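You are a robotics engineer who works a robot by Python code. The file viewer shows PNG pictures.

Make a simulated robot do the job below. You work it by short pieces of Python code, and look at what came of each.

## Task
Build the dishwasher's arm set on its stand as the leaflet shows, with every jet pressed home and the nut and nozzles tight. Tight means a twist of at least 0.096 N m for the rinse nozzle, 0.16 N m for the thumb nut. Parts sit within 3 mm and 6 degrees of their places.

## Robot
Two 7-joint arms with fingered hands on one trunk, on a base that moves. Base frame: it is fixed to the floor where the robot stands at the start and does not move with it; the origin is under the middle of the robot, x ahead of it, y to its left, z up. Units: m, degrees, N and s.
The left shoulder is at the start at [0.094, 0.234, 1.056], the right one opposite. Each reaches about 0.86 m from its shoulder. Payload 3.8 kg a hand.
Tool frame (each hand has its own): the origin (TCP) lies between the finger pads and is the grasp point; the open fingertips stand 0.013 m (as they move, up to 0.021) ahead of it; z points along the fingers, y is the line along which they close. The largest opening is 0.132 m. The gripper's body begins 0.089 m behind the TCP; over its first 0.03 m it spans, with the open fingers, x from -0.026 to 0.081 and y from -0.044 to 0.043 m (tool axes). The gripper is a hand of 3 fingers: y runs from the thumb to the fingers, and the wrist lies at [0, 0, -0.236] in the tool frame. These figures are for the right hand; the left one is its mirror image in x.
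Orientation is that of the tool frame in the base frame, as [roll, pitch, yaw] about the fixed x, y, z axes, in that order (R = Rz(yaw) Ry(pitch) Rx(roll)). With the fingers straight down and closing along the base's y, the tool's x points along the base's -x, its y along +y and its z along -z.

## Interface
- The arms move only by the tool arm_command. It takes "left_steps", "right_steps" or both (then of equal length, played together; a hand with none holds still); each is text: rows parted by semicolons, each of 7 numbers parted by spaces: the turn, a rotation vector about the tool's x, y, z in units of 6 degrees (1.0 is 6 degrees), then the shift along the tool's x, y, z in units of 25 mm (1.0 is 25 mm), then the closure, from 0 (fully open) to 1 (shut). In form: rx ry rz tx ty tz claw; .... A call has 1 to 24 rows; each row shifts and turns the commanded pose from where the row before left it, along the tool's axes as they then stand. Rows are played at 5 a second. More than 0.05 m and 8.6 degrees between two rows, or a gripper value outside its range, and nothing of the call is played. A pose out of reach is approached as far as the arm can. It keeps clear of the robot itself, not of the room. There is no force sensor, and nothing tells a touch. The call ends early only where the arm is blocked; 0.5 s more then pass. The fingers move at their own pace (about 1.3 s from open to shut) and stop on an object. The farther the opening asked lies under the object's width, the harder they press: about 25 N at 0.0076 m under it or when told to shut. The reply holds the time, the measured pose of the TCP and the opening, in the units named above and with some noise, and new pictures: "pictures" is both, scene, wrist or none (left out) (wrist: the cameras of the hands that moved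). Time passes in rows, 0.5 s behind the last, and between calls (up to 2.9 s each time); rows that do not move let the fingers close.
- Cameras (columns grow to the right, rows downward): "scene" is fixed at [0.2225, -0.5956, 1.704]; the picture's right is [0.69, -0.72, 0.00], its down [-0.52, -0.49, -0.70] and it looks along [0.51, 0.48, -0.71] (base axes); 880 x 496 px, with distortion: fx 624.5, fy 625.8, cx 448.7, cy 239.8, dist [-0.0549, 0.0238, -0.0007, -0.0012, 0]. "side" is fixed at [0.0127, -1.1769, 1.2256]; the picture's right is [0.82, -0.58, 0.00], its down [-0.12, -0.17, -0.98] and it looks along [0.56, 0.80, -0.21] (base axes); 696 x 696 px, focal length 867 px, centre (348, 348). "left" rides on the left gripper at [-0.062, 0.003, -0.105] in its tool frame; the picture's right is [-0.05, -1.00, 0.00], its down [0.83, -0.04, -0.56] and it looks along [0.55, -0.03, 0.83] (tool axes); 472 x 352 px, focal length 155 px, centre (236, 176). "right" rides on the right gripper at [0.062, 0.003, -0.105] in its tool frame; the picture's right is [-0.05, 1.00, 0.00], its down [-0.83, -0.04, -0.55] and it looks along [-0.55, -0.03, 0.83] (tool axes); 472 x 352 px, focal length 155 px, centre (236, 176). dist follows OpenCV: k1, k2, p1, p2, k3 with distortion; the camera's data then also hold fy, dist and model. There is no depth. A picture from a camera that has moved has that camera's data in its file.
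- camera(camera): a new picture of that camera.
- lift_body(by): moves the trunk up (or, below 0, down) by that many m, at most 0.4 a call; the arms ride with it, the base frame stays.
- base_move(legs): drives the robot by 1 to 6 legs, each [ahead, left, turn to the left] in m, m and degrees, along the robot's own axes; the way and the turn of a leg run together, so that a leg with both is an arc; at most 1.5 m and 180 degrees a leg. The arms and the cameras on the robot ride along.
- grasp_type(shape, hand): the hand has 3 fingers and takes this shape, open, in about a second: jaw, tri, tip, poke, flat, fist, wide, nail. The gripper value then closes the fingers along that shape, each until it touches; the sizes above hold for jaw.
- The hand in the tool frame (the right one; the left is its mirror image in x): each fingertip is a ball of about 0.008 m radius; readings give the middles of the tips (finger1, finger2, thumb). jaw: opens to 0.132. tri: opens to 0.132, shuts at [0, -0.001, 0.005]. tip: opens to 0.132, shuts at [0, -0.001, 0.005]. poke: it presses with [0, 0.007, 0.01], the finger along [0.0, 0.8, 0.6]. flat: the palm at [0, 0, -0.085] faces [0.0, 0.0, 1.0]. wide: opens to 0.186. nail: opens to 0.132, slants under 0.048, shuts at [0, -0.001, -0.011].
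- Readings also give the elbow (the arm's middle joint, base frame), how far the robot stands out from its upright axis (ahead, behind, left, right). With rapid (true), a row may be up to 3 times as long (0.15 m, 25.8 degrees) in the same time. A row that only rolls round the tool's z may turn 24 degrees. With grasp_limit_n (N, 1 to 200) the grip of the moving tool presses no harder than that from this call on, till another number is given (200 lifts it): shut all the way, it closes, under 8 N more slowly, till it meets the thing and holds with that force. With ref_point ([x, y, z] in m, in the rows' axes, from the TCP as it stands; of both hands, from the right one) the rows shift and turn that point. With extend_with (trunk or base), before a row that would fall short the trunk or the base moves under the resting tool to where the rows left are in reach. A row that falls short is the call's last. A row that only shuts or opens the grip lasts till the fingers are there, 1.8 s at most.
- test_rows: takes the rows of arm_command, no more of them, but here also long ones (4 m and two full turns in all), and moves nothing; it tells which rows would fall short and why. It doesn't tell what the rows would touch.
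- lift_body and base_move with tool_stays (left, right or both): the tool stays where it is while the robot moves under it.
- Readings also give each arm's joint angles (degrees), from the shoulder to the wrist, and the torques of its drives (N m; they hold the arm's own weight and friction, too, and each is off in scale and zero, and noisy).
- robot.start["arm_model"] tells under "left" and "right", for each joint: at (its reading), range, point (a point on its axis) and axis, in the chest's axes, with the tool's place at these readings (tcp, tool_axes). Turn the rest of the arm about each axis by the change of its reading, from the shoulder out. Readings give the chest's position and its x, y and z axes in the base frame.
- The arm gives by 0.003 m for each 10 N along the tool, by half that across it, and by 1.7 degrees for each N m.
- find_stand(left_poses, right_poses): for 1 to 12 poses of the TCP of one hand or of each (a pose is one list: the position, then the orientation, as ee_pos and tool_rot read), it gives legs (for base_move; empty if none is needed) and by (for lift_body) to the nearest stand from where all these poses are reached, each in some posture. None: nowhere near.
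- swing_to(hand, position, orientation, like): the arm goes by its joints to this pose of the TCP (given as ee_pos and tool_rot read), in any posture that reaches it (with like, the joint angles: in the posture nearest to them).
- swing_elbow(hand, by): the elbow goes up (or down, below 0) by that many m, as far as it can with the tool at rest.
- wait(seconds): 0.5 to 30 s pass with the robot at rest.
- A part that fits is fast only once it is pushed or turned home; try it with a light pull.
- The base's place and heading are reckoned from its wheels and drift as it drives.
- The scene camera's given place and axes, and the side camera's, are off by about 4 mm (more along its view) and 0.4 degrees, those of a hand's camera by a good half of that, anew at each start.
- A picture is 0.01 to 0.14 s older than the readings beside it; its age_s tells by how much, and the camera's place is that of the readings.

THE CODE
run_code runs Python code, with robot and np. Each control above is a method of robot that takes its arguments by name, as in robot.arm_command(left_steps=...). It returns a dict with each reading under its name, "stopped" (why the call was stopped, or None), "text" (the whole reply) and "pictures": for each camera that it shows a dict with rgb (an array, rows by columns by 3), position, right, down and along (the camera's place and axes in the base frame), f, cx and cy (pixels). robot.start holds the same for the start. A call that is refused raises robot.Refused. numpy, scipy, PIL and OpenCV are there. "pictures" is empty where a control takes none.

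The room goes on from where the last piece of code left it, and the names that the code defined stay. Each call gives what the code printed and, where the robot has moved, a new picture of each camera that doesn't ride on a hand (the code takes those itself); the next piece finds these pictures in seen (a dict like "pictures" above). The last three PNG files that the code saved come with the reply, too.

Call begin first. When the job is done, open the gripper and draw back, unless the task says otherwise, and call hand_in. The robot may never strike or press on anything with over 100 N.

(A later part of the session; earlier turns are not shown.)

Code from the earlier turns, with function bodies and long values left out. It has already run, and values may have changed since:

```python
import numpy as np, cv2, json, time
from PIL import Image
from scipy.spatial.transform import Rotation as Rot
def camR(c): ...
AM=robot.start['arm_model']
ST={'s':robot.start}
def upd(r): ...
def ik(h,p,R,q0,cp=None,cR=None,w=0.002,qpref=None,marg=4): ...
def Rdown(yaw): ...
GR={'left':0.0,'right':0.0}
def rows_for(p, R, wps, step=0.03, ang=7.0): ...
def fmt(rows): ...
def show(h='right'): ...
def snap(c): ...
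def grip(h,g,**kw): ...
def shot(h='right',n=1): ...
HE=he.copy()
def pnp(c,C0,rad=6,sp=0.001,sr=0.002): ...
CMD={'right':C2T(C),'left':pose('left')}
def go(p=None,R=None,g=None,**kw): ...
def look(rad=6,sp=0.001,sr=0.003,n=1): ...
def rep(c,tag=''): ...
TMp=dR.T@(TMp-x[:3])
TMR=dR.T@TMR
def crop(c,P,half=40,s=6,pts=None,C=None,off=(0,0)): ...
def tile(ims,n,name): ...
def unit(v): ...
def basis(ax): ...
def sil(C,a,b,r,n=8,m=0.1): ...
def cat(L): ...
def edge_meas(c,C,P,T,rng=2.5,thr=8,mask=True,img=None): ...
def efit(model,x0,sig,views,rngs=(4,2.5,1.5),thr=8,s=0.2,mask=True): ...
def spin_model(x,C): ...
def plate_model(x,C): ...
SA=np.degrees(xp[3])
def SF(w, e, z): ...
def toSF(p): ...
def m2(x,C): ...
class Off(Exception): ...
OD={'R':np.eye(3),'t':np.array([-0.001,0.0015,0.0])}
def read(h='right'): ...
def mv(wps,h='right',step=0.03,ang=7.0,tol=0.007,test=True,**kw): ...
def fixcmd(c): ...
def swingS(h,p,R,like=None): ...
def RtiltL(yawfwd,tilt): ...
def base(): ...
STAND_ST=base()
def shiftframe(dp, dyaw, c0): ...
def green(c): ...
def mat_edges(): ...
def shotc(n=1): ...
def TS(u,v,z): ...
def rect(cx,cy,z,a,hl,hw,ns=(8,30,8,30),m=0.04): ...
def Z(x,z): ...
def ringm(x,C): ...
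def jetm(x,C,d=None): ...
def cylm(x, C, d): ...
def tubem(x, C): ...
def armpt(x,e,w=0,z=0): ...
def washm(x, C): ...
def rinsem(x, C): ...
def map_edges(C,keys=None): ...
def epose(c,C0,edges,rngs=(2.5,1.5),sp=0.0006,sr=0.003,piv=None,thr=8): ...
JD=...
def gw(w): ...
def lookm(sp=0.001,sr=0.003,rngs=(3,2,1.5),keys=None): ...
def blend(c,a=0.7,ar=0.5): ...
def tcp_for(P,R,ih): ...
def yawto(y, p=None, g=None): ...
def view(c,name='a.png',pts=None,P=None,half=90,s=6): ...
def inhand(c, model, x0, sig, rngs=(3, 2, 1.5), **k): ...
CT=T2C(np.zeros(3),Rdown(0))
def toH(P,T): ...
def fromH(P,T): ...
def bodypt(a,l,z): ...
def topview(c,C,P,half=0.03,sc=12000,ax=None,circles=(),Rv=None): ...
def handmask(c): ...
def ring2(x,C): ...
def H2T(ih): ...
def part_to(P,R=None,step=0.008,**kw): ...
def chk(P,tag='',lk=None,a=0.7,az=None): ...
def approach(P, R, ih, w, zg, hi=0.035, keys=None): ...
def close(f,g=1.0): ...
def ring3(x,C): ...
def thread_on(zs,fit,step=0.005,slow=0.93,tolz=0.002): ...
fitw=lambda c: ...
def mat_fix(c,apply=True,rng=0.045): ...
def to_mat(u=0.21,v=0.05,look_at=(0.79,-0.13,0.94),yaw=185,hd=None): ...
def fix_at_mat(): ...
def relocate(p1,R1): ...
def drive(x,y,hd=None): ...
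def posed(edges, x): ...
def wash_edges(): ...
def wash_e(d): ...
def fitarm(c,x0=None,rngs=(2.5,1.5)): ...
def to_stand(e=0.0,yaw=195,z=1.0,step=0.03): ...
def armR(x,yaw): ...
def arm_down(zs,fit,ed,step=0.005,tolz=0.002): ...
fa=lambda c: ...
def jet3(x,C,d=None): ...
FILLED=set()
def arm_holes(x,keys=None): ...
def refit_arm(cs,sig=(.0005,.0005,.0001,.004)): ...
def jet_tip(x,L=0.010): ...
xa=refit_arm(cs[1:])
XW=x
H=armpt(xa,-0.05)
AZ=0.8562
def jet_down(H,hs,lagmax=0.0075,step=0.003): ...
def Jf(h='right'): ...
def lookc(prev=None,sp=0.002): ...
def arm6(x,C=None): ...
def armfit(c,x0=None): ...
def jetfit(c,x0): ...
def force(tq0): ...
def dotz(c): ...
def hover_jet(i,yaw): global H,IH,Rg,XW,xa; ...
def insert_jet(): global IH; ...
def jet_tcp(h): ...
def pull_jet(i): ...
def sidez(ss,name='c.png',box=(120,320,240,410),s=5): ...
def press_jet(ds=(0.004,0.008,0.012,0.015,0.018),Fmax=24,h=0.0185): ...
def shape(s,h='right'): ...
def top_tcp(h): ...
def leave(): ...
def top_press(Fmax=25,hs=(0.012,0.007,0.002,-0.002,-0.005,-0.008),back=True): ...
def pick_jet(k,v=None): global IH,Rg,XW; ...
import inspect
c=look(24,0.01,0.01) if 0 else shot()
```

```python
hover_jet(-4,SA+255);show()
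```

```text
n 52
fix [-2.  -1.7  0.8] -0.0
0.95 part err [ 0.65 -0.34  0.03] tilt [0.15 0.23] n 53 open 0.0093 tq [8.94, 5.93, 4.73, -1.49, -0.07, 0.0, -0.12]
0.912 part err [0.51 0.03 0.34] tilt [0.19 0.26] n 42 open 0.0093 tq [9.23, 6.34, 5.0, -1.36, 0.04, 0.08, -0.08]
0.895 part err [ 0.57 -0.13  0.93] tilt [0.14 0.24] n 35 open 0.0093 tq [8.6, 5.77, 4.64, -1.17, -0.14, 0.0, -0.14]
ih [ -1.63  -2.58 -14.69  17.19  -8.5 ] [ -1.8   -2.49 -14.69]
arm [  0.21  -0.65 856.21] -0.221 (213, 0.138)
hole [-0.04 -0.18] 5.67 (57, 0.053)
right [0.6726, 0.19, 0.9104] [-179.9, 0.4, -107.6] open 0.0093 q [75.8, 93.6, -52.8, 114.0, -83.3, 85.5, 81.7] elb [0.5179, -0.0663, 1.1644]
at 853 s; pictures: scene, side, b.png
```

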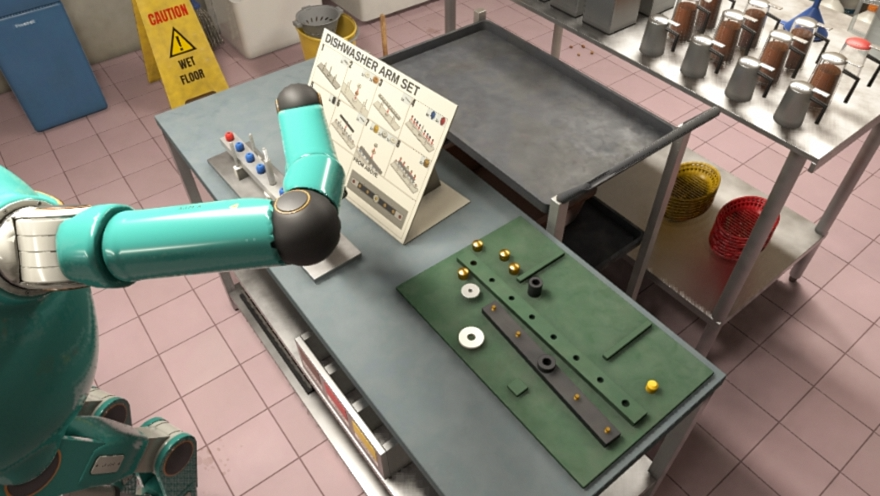

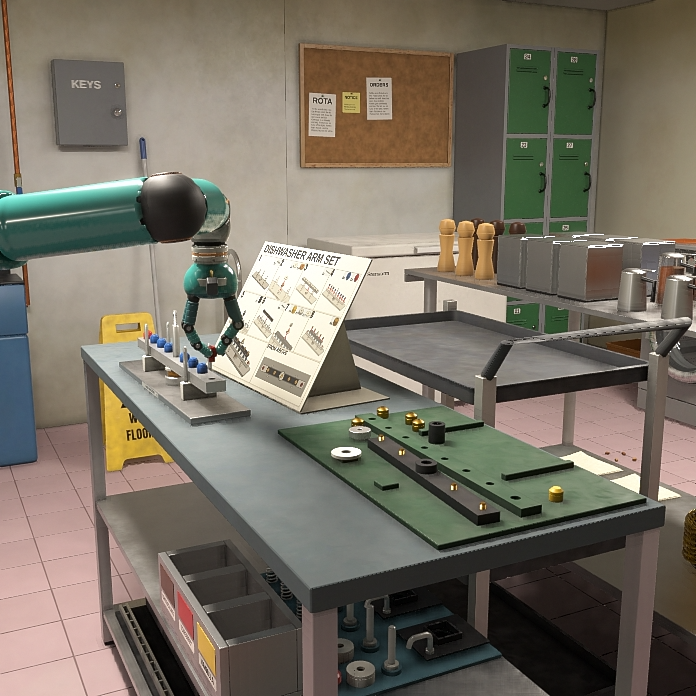

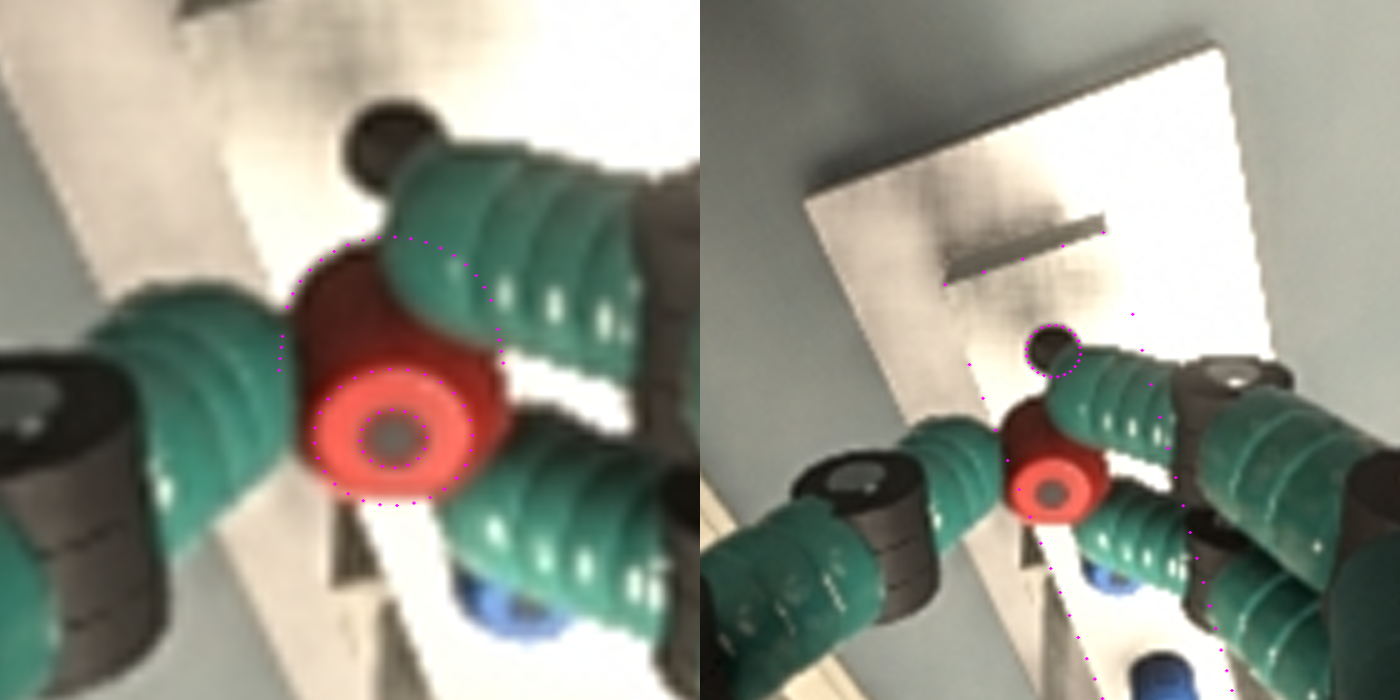

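```python
c=insert_jet();FILLED.add(-4);show()
```

```text
0.024 err [ 0.08  0.24 -0.56] n 31 F -0.0 slip [-0.15 -0.21]
0.016 err [-0.34 -0.15 -0.08] n 27 F 0.2 slip [-0.19 -0.22]
0.0115 err [ 0.01  0.48 -0.27] n 23 F -0.1 slip [-0.23 -0.22]
0.007 err [-0.03  0.42  0.56] n 23 F 0.9 slip [-0.23 -0.22]
0.003 err [ 0.02  0.57 -0.4 ] n 20 F 0.1 slip [-0.2  -0.22]
0.0012 err [0.1  0.49 0.11] n 20 F 0.6 slip [-0.22 -0.2 ]
free jet [ 0.37  0.49 -0.05] [-0.0049 -0.003 ] (66, 0.13)
right [0.6734, 0.1904, 0.8721] [-179.9, 0.2, -107.5] open 0.0268 q [74.1, 92.6, -57.2, 114.4, -86.8, 80.3, 82.3] elb [0.5192, -0.0662, 1.1548]
at 860 s; pictures: scene, side, a.png
```

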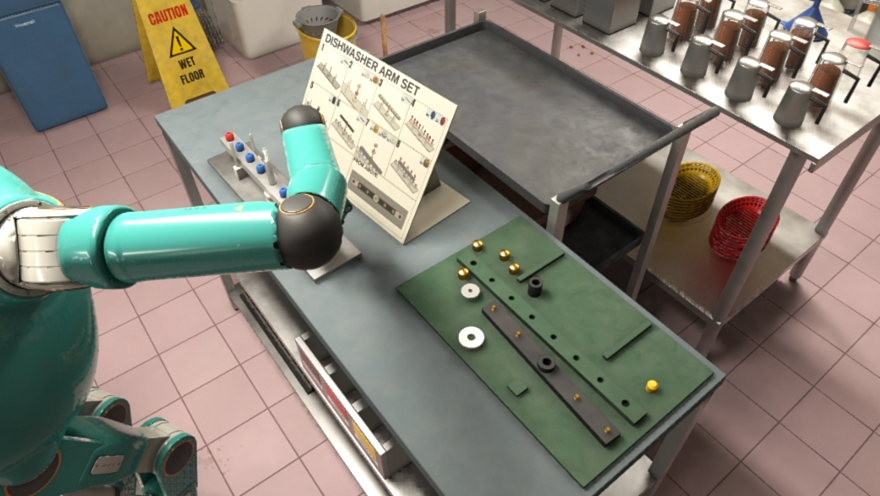

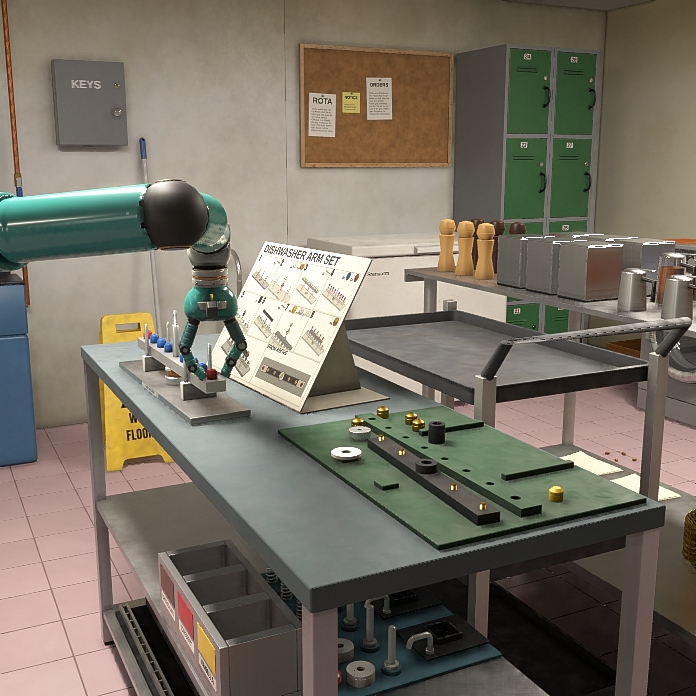

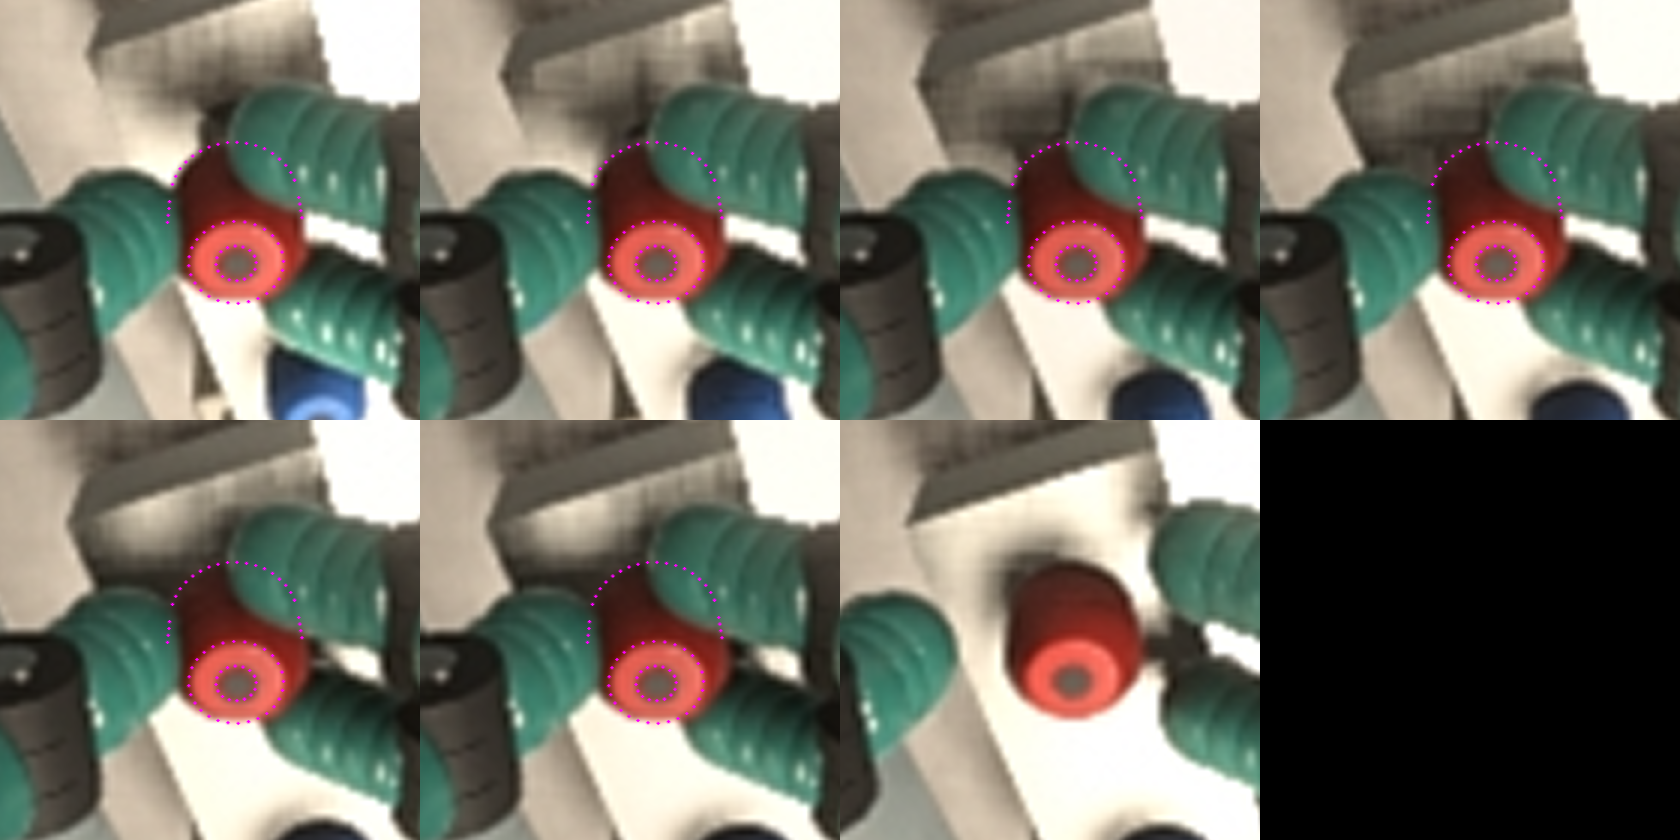

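```python
go(Z(CMD['right'][0],0.92),step=0.008);go(Z(CMD['right'][0],0.98))
print(STAND_ST,base(),read('left'),ST['s']['left_joint angles'],ST['s']['left_opening'],TMp,TMR,HE,JD)
```

```text
(np.float64(0.1516), np.float64(0.4772), np.float64(19.9)) (np.float64(0.13652581710228986), np.float64(0.3527053991168792), np.float64(18.623812371482323)) (array([0.2387, 0.8302, 1.088 ]), array([[-0.9454, -0.326 , -0.0022],
       [-0.326 ,  0.9454,  0.0011],
       [ 0.0017,  0.0017, -1.    ]])) [86.7, 139.9, -46.9, 127.9, -50.4, 94.5, -70.1] 0.1321 [ 0.0606  0.0047 -0.1042] [[-0.0512 -0.8315 -0.5532]
 [ 0.9987 -0.0435 -0.0271]
 [-0.0015 -0.5538  0.8326]] [ 0.0013  0.001   0.0017 -0.0024 -0.0016 -0.0006 -0.1643  0.0389 -0.0429] [0.0092 0.0102 0.0061 0.0174 0.0026]
at 862 s; pictures: scene, side
```

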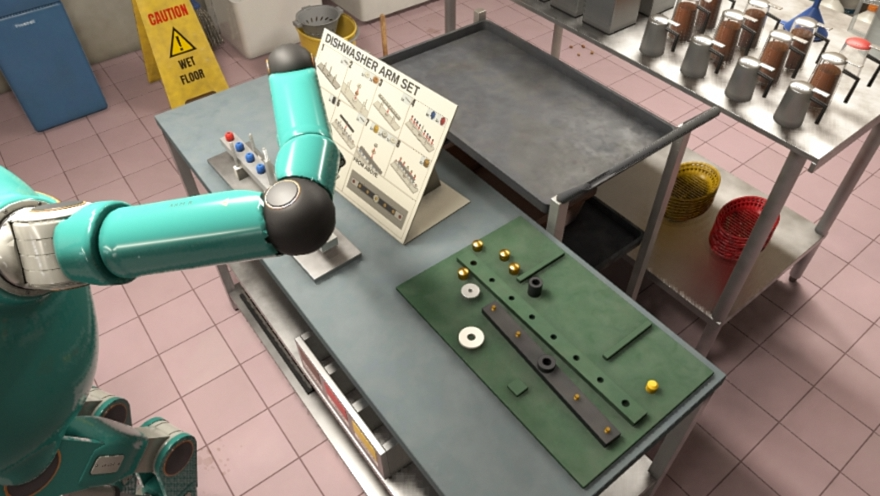

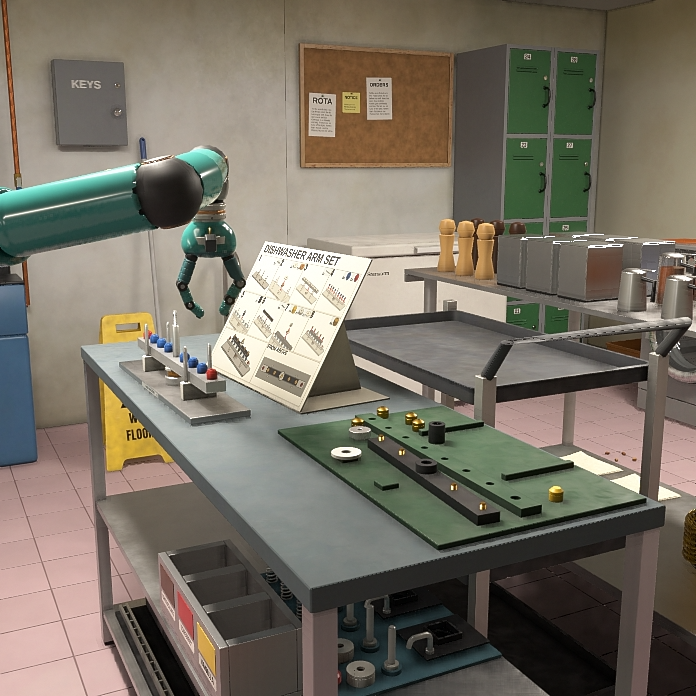

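```python
HL=armpt(xa,0.2);HR=H.copy();print(HL,HR)
CMD['left']=read('left');print(GR)
q,e,ea=ik('left',OD['R'].T@(Z(HL,1.0)-OD['t']),OD['R'].T@Rdown(SA+275),ST['s']['left_joint angles']);print(q.round(),e,ea)
q,e,ea=ik('left',OD['R'].T@(Z(HL,0.88)-OD['t']),OD['R'].T@Rdown(SA+275),ST['s']['left_joint angles']);print(q.round(),e,ea)
print(AM['left']['range'])
rows=rows_for(*CMD['left'],[(np.array([0.5,0.72,1.06]),Rdown(235),0.8),(Z(HL,1.0),Rdown(SA+275),0.8)],0.03,7.0)
print(len(rows),robot.test_rows(left_steps=fmt(rows))['text'])
```

```text
[0.7122 0.55   0.8562] [0.6655 0.1526 0.8562]
{'left': 0, 'right': 0.803030303030303}
[122.  25. -78.  46. -79.  96.  27.] 7.233822385713952e-07 0.00011665970261952075
[111.  24. -79.  51. -86.  86.  30.] 5.932583486437973e-07 9.759659536841792e-05
[[-66.0, 170.0], [-23.0, 147.0], [-147.0, 147.0], [2.0, 144.0], [-164.0, 164.0], [-115.0, 115.0], [-172.0, 172.0]]
20 every row is in reach
left fingertips at the last pose, as now bent (base frame): [[0.615, 0.597, 0.997], [0.616, 0.573, 0.997], [0.764, 0.592, 0.999]]
at 862 s; pictures: scene, side
```

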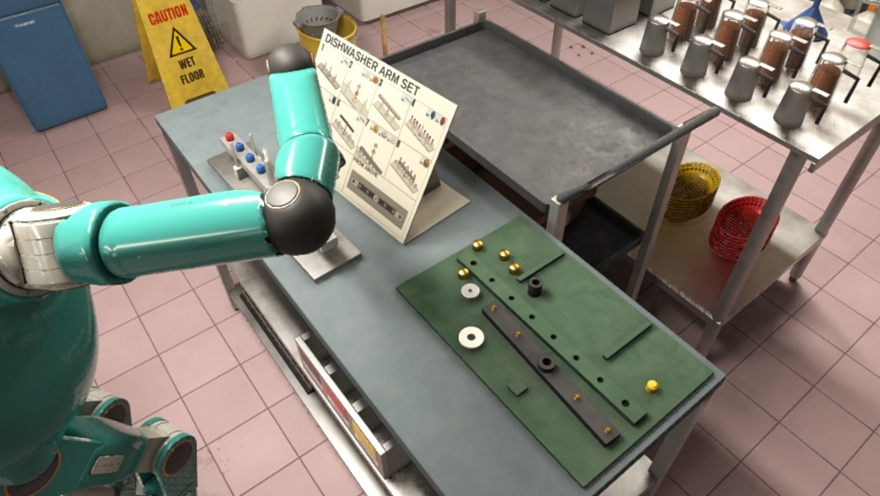

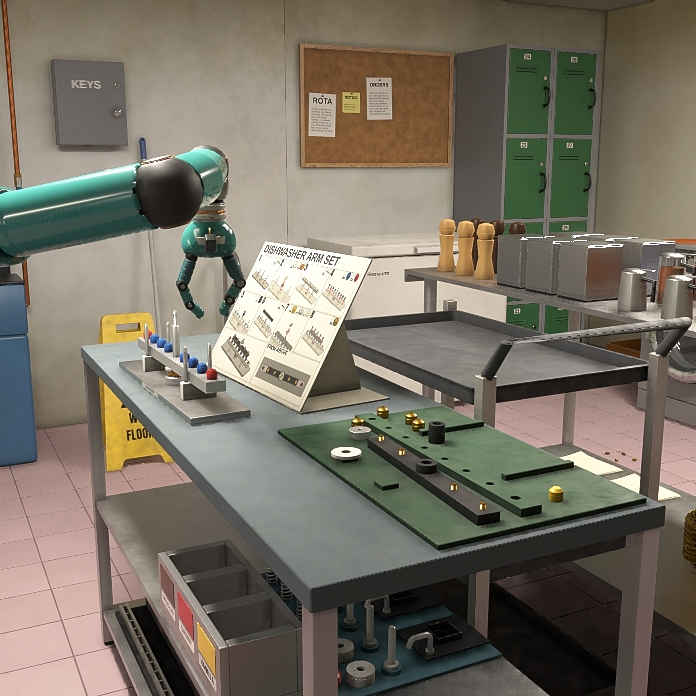

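```python
YL=SA+275
mv([(np.array([0.5,0.72,1.06]),Rdown(235),0.75),(Z(HL,1.0),Rdown(YL),0.75)],h='left');show('left')
cs=[shot('left') for i in range(4)]
TLp=np.mean([c['tR'].T@(np.array(c['position'])-c['tp']) for c in cs],0)
TLR=Rot.from_matrix([c['tR'].T@camR(c).T for c in cs]).mean().as_matrix();print(TLp,TLR,cs[0]['f'],cs[0]['cx'])
LHE={'p':TLp.copy(),'R':TLR.copy()}
def T2CL(p,R): return (p+R@LHE['p'],(R@LHE['R']).T,155.2+HE[6],235.5,175.5)
def C2TL(C):
    R=C[1].T@LHE['R'].T;return C[0]-R@LHE['p'],R
def lookL(rad=14,sp=0.005,sr=0.01,prev=None):
    c=shot('left');C,n,e=pnp(c,T2CL(*CMD['left']) if prev is None else prev['C'],rad,sp,sr)
    c['C']=C;c['n']=n;c['e']=e;c['cmd']=CMD['left'];c['T']=C2TL(C);c['rd']=read('left');return c
c=lookL(24,0.01,0.01);print(c['n'],c['e'],((c['T'][0]-CMD['left'][0])*1000).round(2),np.degrees(Rot.from_matrix(c['T'][1]@CMD['left'][1].T).as_rotvec()).round(2))
Image.fromarray(cv2.resize(c['rgb'],None,fx=2.5,fy=2.5,interpolation=cv2.INTER_CUBIC)).save('a.png')
```

```text
left [0.6892, 0.5882, 1.003] [-179.9, -0.2, -87.6] open 0.033 q [120.0, 25.6, -71.7, 47.5, -84.9, 98.9, 27.9] elb [0.4117, 0.688, 1.1857]
[-0.0636  0.0025 -0.1035] [[-0.0531  0.8299  0.5554]
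 [-0.9986 -0.0445 -0.029 ]
 [ 0.0007 -0.5562  0.8311]] 155.2 236.0
8 0.18010449437787202 [-4.17 -4.7   0.15] [-0.3   0.05 -0.38]
at 867 s; pictures: scene, side, a.png
```

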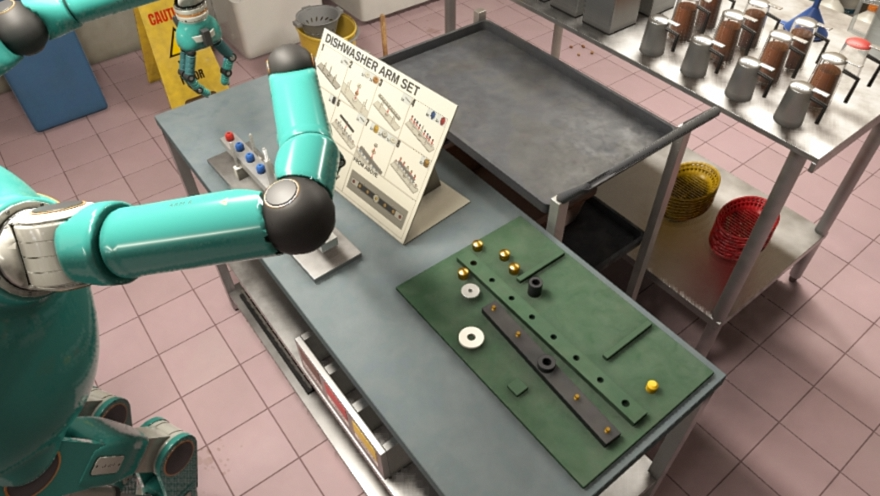

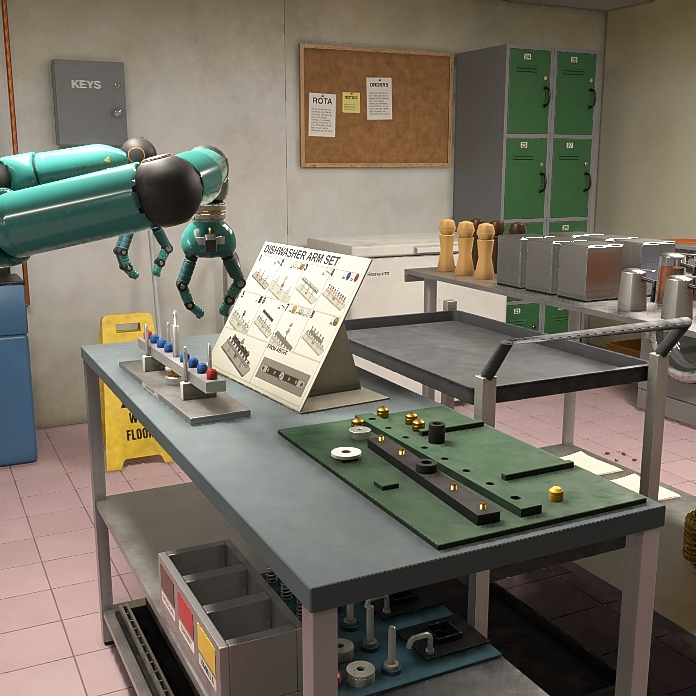

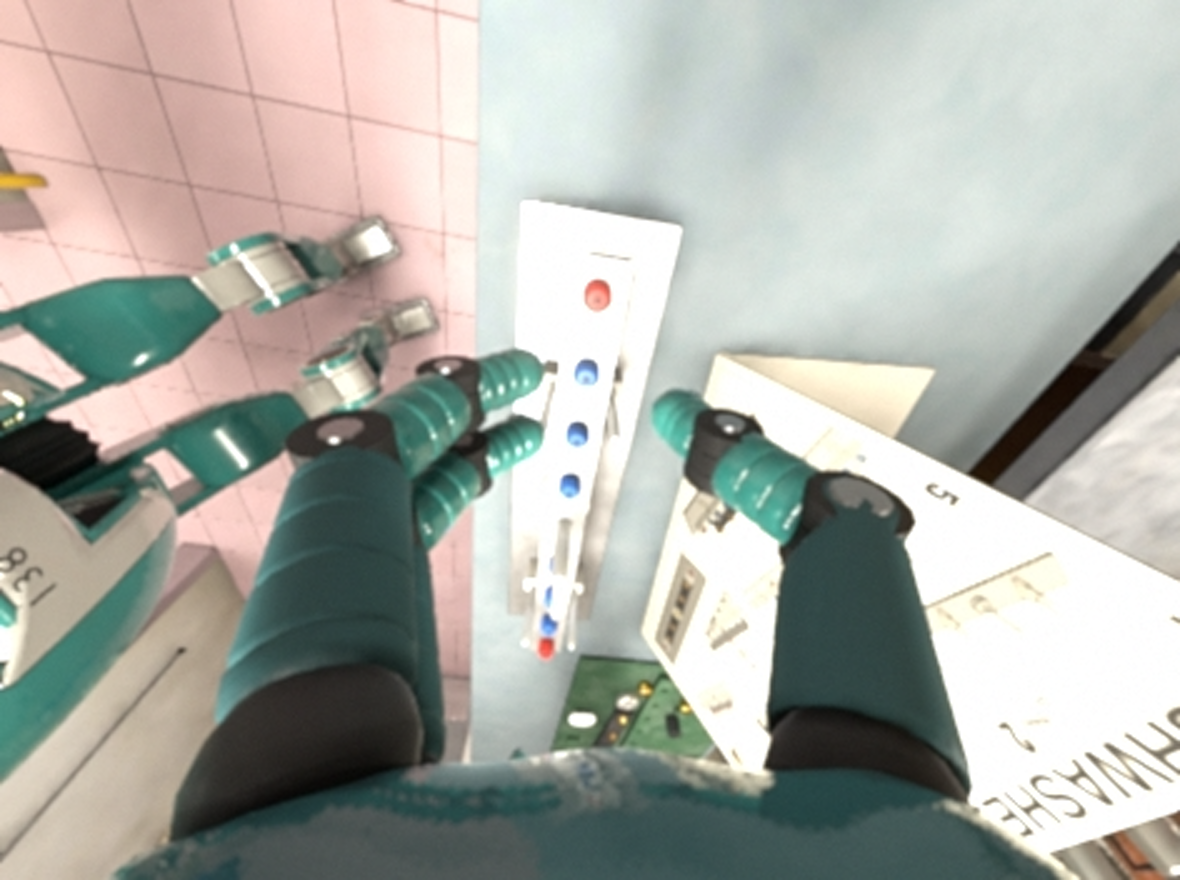

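```python
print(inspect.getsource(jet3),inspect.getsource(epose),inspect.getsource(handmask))
grip('left',1.0,grasp_limit_n=25);upd(robot.wait(seconds=1.0));print(ST['s']['left_fingertips'],ST['s']['left_opening'])
RL=Rdown(YL)
def jets_edges(C,ids=(4,3,2,1)): return cat([jet3(np.r_[armpt(xa,0.05*i),0,0],C) for i in ids])
def lookJ(sp=0.003,sr=0.004,rngs=(4,3,2,1.5),prev=None,ids=(4,3,2,1)):
    c=shot('left');C0=T2CL(*CMD['left']) if prev is None else prev['C']
    c['C'],x,q=epose(c,C0,lambda C:jets_edges(C,ids),rngs,sp,sr);c['T']=C2TL(c['C']);c['n']=q;c['cmd']=CMD['left'];return c
p,R=CMD['left'];CMD['left']=(p+np.array([-0.003,-0.004,0]),R)
tyL=ST['s']['left_fingertips'][2][1]
mv([(Z(tcp_for(HL,RL,(0,tyL,0)),0.93),RL)],h='left',step=0.015)
c=lookJ(0.005,0.005,(6,4,3,2,1.5));print(c['n'],((c['T'][0]-CMD['left'][0])*1000).round(2),np.degrees(Rot.from_matrix(c['T'][1]@CMD['left'][1].T).as_rotvec()).round(2))
def balls(c,tips=None):
    out=[]
    for t in (tips or c['tips']):
        P=c['T'][0]+c['T'][1]@np.array(t);d=unit(P-c['C'][0]);a=unit(np.cross(d,[0,0,1]));b=np.cross(d,a);th=np.linspace(0,2*np.pi,28,endpoint=False)
        out.append(P+0.008*(np.cos(th)[:,None]*a+np.sin(th)[:,None]*b))
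    return np.vstack(out)
Image.fromarray(crop(c,c['T'][0],60,9,np.vstack([jets_edges(c['C'])[0],balls(c)]),off=(0,-5))).save('a.png')
```

```text
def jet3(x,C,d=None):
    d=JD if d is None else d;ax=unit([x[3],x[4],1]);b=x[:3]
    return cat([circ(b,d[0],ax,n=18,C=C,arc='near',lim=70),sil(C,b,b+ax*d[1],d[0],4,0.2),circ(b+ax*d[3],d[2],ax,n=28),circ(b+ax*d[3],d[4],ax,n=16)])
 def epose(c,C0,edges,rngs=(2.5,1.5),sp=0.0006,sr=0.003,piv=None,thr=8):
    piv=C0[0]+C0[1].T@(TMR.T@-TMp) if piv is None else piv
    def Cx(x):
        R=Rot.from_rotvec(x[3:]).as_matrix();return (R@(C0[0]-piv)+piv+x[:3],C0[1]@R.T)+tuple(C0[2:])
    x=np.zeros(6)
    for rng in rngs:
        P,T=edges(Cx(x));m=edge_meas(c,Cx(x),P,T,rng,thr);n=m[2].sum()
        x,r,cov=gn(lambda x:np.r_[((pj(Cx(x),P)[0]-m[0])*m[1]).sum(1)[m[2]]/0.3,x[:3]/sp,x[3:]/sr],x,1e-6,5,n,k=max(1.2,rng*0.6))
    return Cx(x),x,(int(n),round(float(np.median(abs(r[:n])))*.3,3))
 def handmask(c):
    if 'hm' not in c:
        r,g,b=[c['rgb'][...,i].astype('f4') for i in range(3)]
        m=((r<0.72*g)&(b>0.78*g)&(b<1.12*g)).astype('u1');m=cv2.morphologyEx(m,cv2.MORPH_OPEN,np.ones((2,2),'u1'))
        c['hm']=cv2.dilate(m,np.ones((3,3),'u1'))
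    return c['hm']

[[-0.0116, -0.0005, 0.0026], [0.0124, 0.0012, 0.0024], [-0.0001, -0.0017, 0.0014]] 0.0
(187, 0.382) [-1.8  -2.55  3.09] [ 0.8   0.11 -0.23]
at 871 s; pictures: scene, side, a.png
```

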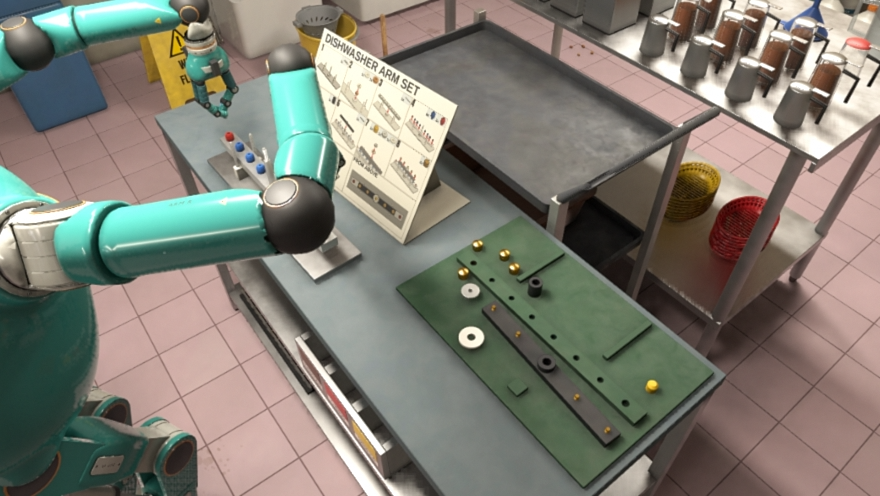

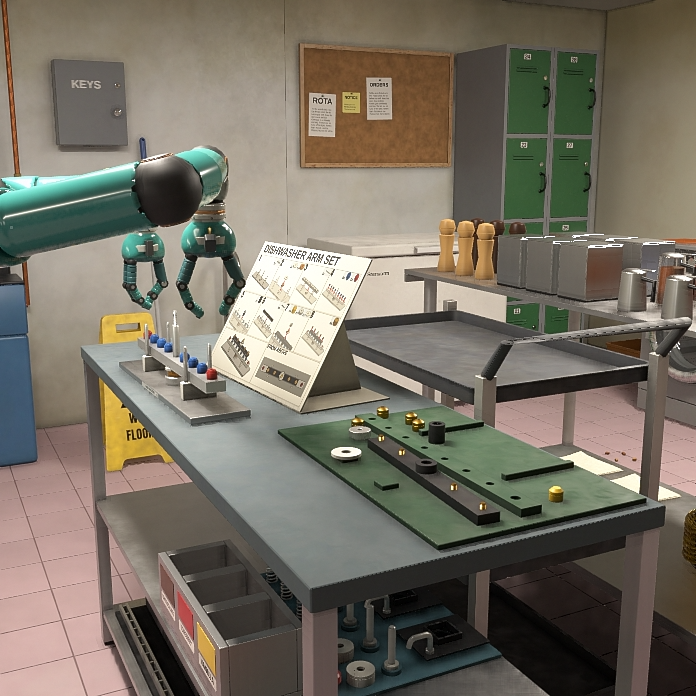

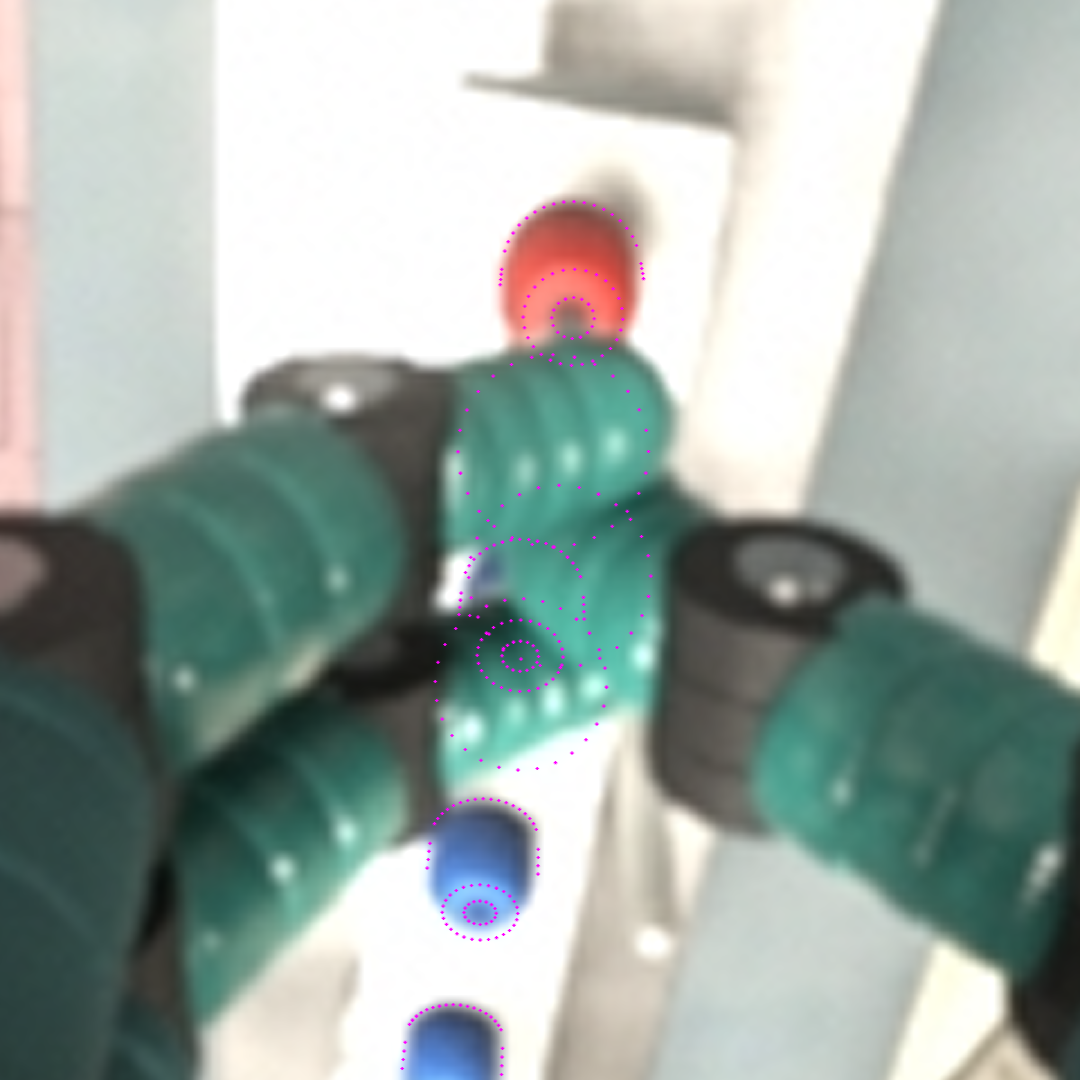

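```python
LHE['p']=TLp+TLR@np.array([-0.002,0.0015,0])
def blendL(c,a=0.7,az=None):
    p,R=CMD['left'];d=c['T'][0]-p;CMD['left']=(p+d*np.array([a,a,a if az is None else az]),R)
def repL(c): print('L',c['n'],((c['T'][0]-CMD['left'][0])*1000).round(2),np.degrees(Rot.from_matrix(c['T'][1]@CMD['left'][1].T).as_rotvec()).round(2))
c=lookJ(0.005,0.002,(5,4,3,2,1.5),ids=(4,2,1));repL(c);blendL(c,0.9,0.5)
TL=lambda h:Z(tcp_for(HL,RL,(0,tyL-0.0025,0)),AZ+JD[3]+h)
mv([(TL(0.05),RL)],h='left',step=0.008);c=lookJ(0.003,0.002,ids=(4,2,1));repL(c);blendL(c,0.6,0.3)
mv([(TL(0.02),RL)],h='left',step=0.006);c=lookJ(0.001,0.002,(3,2,1.5),ids=(4,3,2,1));repL(c)
im1=crop(c,c['T'][0],50,7,np.vstack([jets_edges(c['C'])[0],balls(c)]),off=(0,0))
# right hand
H=HR.copy();Rg=Rdown(SA+255)
go(Z(CMD['right'][0],AZ+0.07),step=0.015);grip('right',1.0,grasp_limit_n=25);upd(robot.wait(seconds=1.0))
ty=ST['s']['right_fingertips'][2][1];print(ST['s']['right_fingertips'])
TR=lambda h:Z(tcp_for(HR,Rg,(0,ty-0.0025,0)),AZ+JD[3]+h)-0.1*max(0,0.012-h)*np.array([0.85,0.5,0])
go(TR(0.034),step=0.008);c=look();rep(c);blend(c,0.5,0.3);go(TR(0.018),step=0.005);cR=lookc();rep(cR)
im2=crop(cR,cR['T'][0],50,7,np.vstack([jets_edges(cR['C'],(-4,-3))[0],balls(cR)]))
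tile([im1,im2],2,'a.png')
```

```text
L (185, 0.412) [ 0.13 -0.82  0.67] [ 0.14  0.   -0.13]
L (166, 0.436) [ 0.27 -0.68 -0.72] [ 0.12 -0.   -0.08]
L (185, 0.462) [ 0.81 -0.43  0.74] [ 0.22 -0.05 -0.23]
[[0.0118, 0.0028, 0.0029], [-0.0125, 0.0034, 0.0029], [-0.0003, 0.0011, 0.0008]]
 [664.93 153.3  907.23] [   0.11    0.26 -111.14] n 36 cam-cmd [ 0.75  0.17 -0.39] [ 0.26 -0.11  0.35]
 [663.84 153.27 891.31] [   0.12    0.24 -111.17] n 30 cam-cmd [-0.33  0.13 -0.31] [ 0.16 -0.08  0.21]
at 879 s; pictures: scene, side, a.png
```

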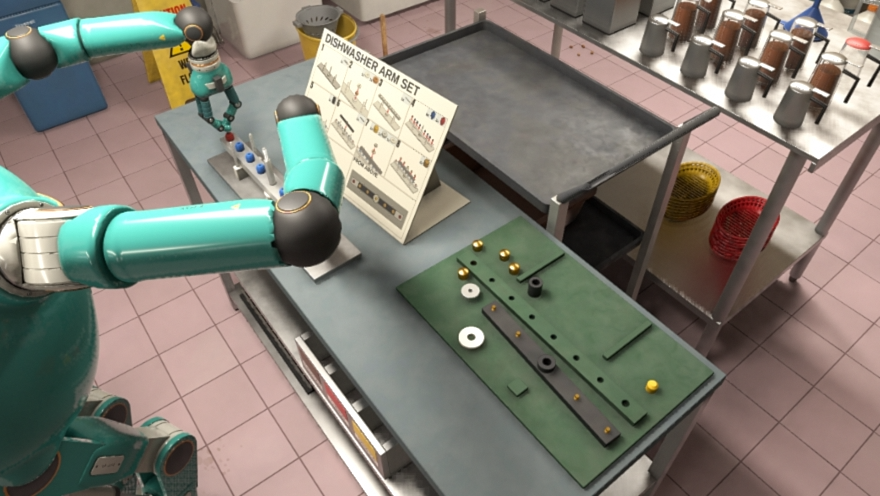

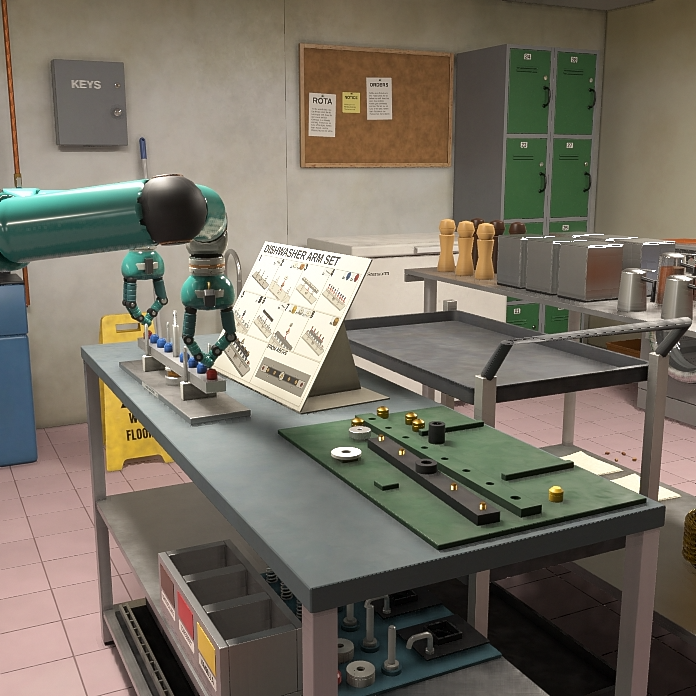

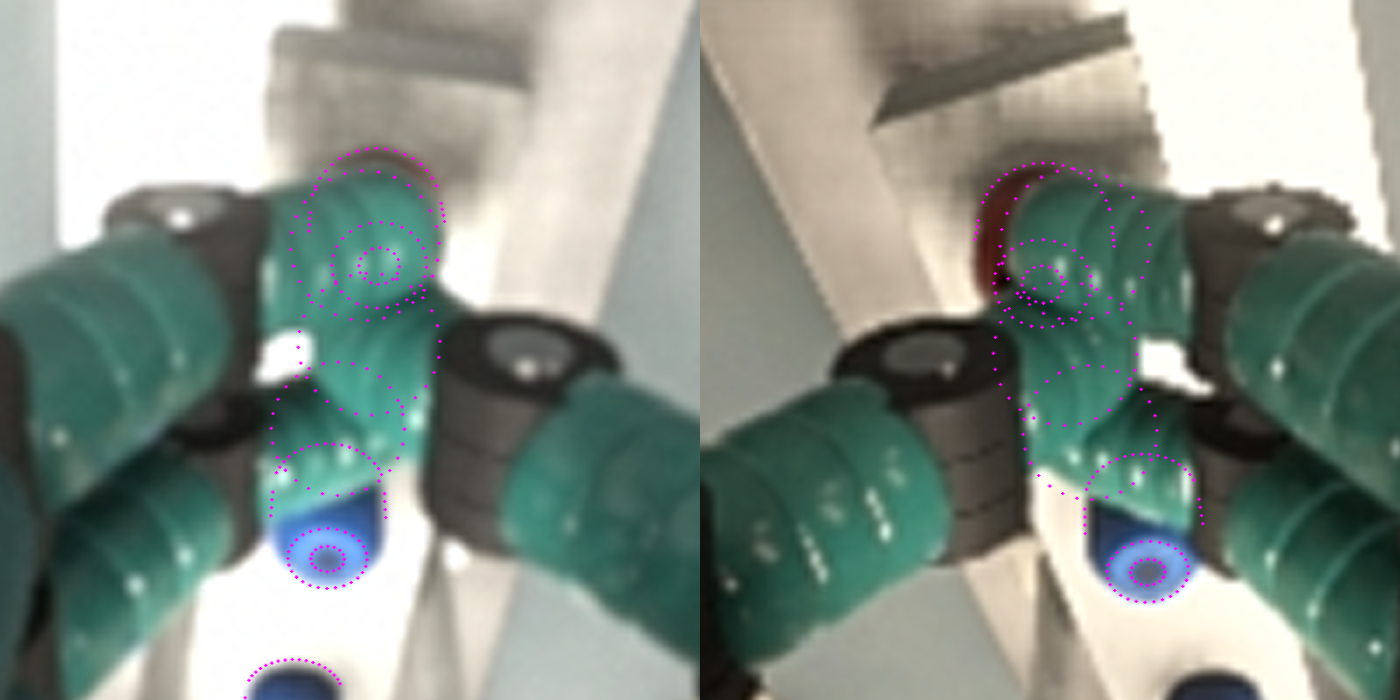

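```python
def forceL(tq0):
    J=Jf('left');d=np.array(ST['s']['left_joint torques'])-tq0;return float(-(J[:3,2]@d[:3])/(J[:3,2]@J[:3,2]))
TL2=lambda h:TL(h)-0.1*max(0,0.012-h)*np.array([1,-0.1,0])
mv([(TL2(0.017),RL)],h='left',step=0.003)
tL0=np.array(ST['s']['left_joint torques']);tR0=np.array(ST['s']['right_joint torques']);pL0=read('left')[0];pR0=read('right')[0]
hl,hr=0.017,0.018;FL=FR=0;ims=[]
for k in range(12):
    if FL<25:
        hl-=0.004 if FL<3 and hl>0.012 else 0.003;mv([(TL2(hl),RL)],h='left',step=0.002,tol=0.03)
    if FR<25:
        hr-=0.004 if FR<3 and hr>0.012 else 0.003;go(TR(hr),step=0.002,tol=0.03)
    cR=lookc(cR);FL=forceL(tL0);FR=force(tR0)
    print('hl %.0f hr %.0f FL %.1f FR %.1f'%(hl*1000,hr*1000,FL,FR),'L',((read('left')[0]-pL0)*1000).round(1),'R',((cR['T'][0]-TR(0.012))*1000).round(1),ST['s']['left_fingertips'][2],ST['s']['right_fingertips'][2])
    if (FL>=25 and FR>=25) or hl<-0.012 or hr<-0.012 or max(FL,FR)>36: break
cL=shot('left');s=snap('side')
tile([crop(dict(cL,C=T2CL(*CMD['left'])),CMD['left'][0],50,7),crop(cR,cR['T'][0],50,7)],2,'a.png')
Image.fromarray(cv2.resize(s['rgb'][280:440,100:280],None,fx=6,fy=6,interpolation=cv2.INTER_CUBIC)).save('b.png')
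```

```text
hl 13 hr 14 FL -0.5 FR 1.8 L [-0.6 -0.8 -4.6] R [-0.3 -0.   2.1] [-0.0001, -0.0017, 0.0014] [-0.0003, 0.0011, 0.0008]
hl 9 hr 10 FL 2.6 FR 5.5 L [-0.5 -0.3 -7.9] R [-0.8 -0.3 -0. ] [-0.0001, -0.0017, 0.0014] [-0.0003, 0.0011, 0.0008]
hl 6 hr 7 FL 8.0 FR 9.4 L [-0.4 -0.3 -8.2] R [-0.6 -0.4 -0.5] [0.0006, -0.0022, 0.001] [-0.0001, 0.002, 0.0018]
hl 3 hr 4 FL 13.8 FR 14.6 L [-0.5 -0.3 -8.3] R [-0.4 -0.5 -1.1] [0.0006, -0.0022, 0.001] [-0.0003, 0.002, 0.0]
hl 0 hr 1 FL 18.9 FR 20.9 L [-0.8 -0.2 -8.4] R [-0.3 -0.6 -1.5] [0.0006, -0.0022, 0.001] [-0.0003, 0.002, 0.0]
hl -3 hr -2 FL 24.3 FR 25.5 L [-0.9 -0.2 -8.6] R [-0.2 -0.5 -1.9] [0.0006, -0.0022, 0.001] [-0.0003, 0.002, 0.0]
hl -6 hr -2 FL 27.9 FR 24.5 L [-0.5 -0.5 -7.4] R [-0.1 -0.4 -2.1] [0.0006, -0.0022, 0.001] [-0.0004, 0.0032, 0.0001]
hl -6 hr -5 FL 27.7 FR 28.7 L [-0.6 -0.5 -7.4] R [-0.1 -0.4 -2.3] [0.0006, -0.0022, 0.001] [-0.0004, 0.0032, 0.0001]
at 889 s; pictures: scene, side, a.png, b.png
```

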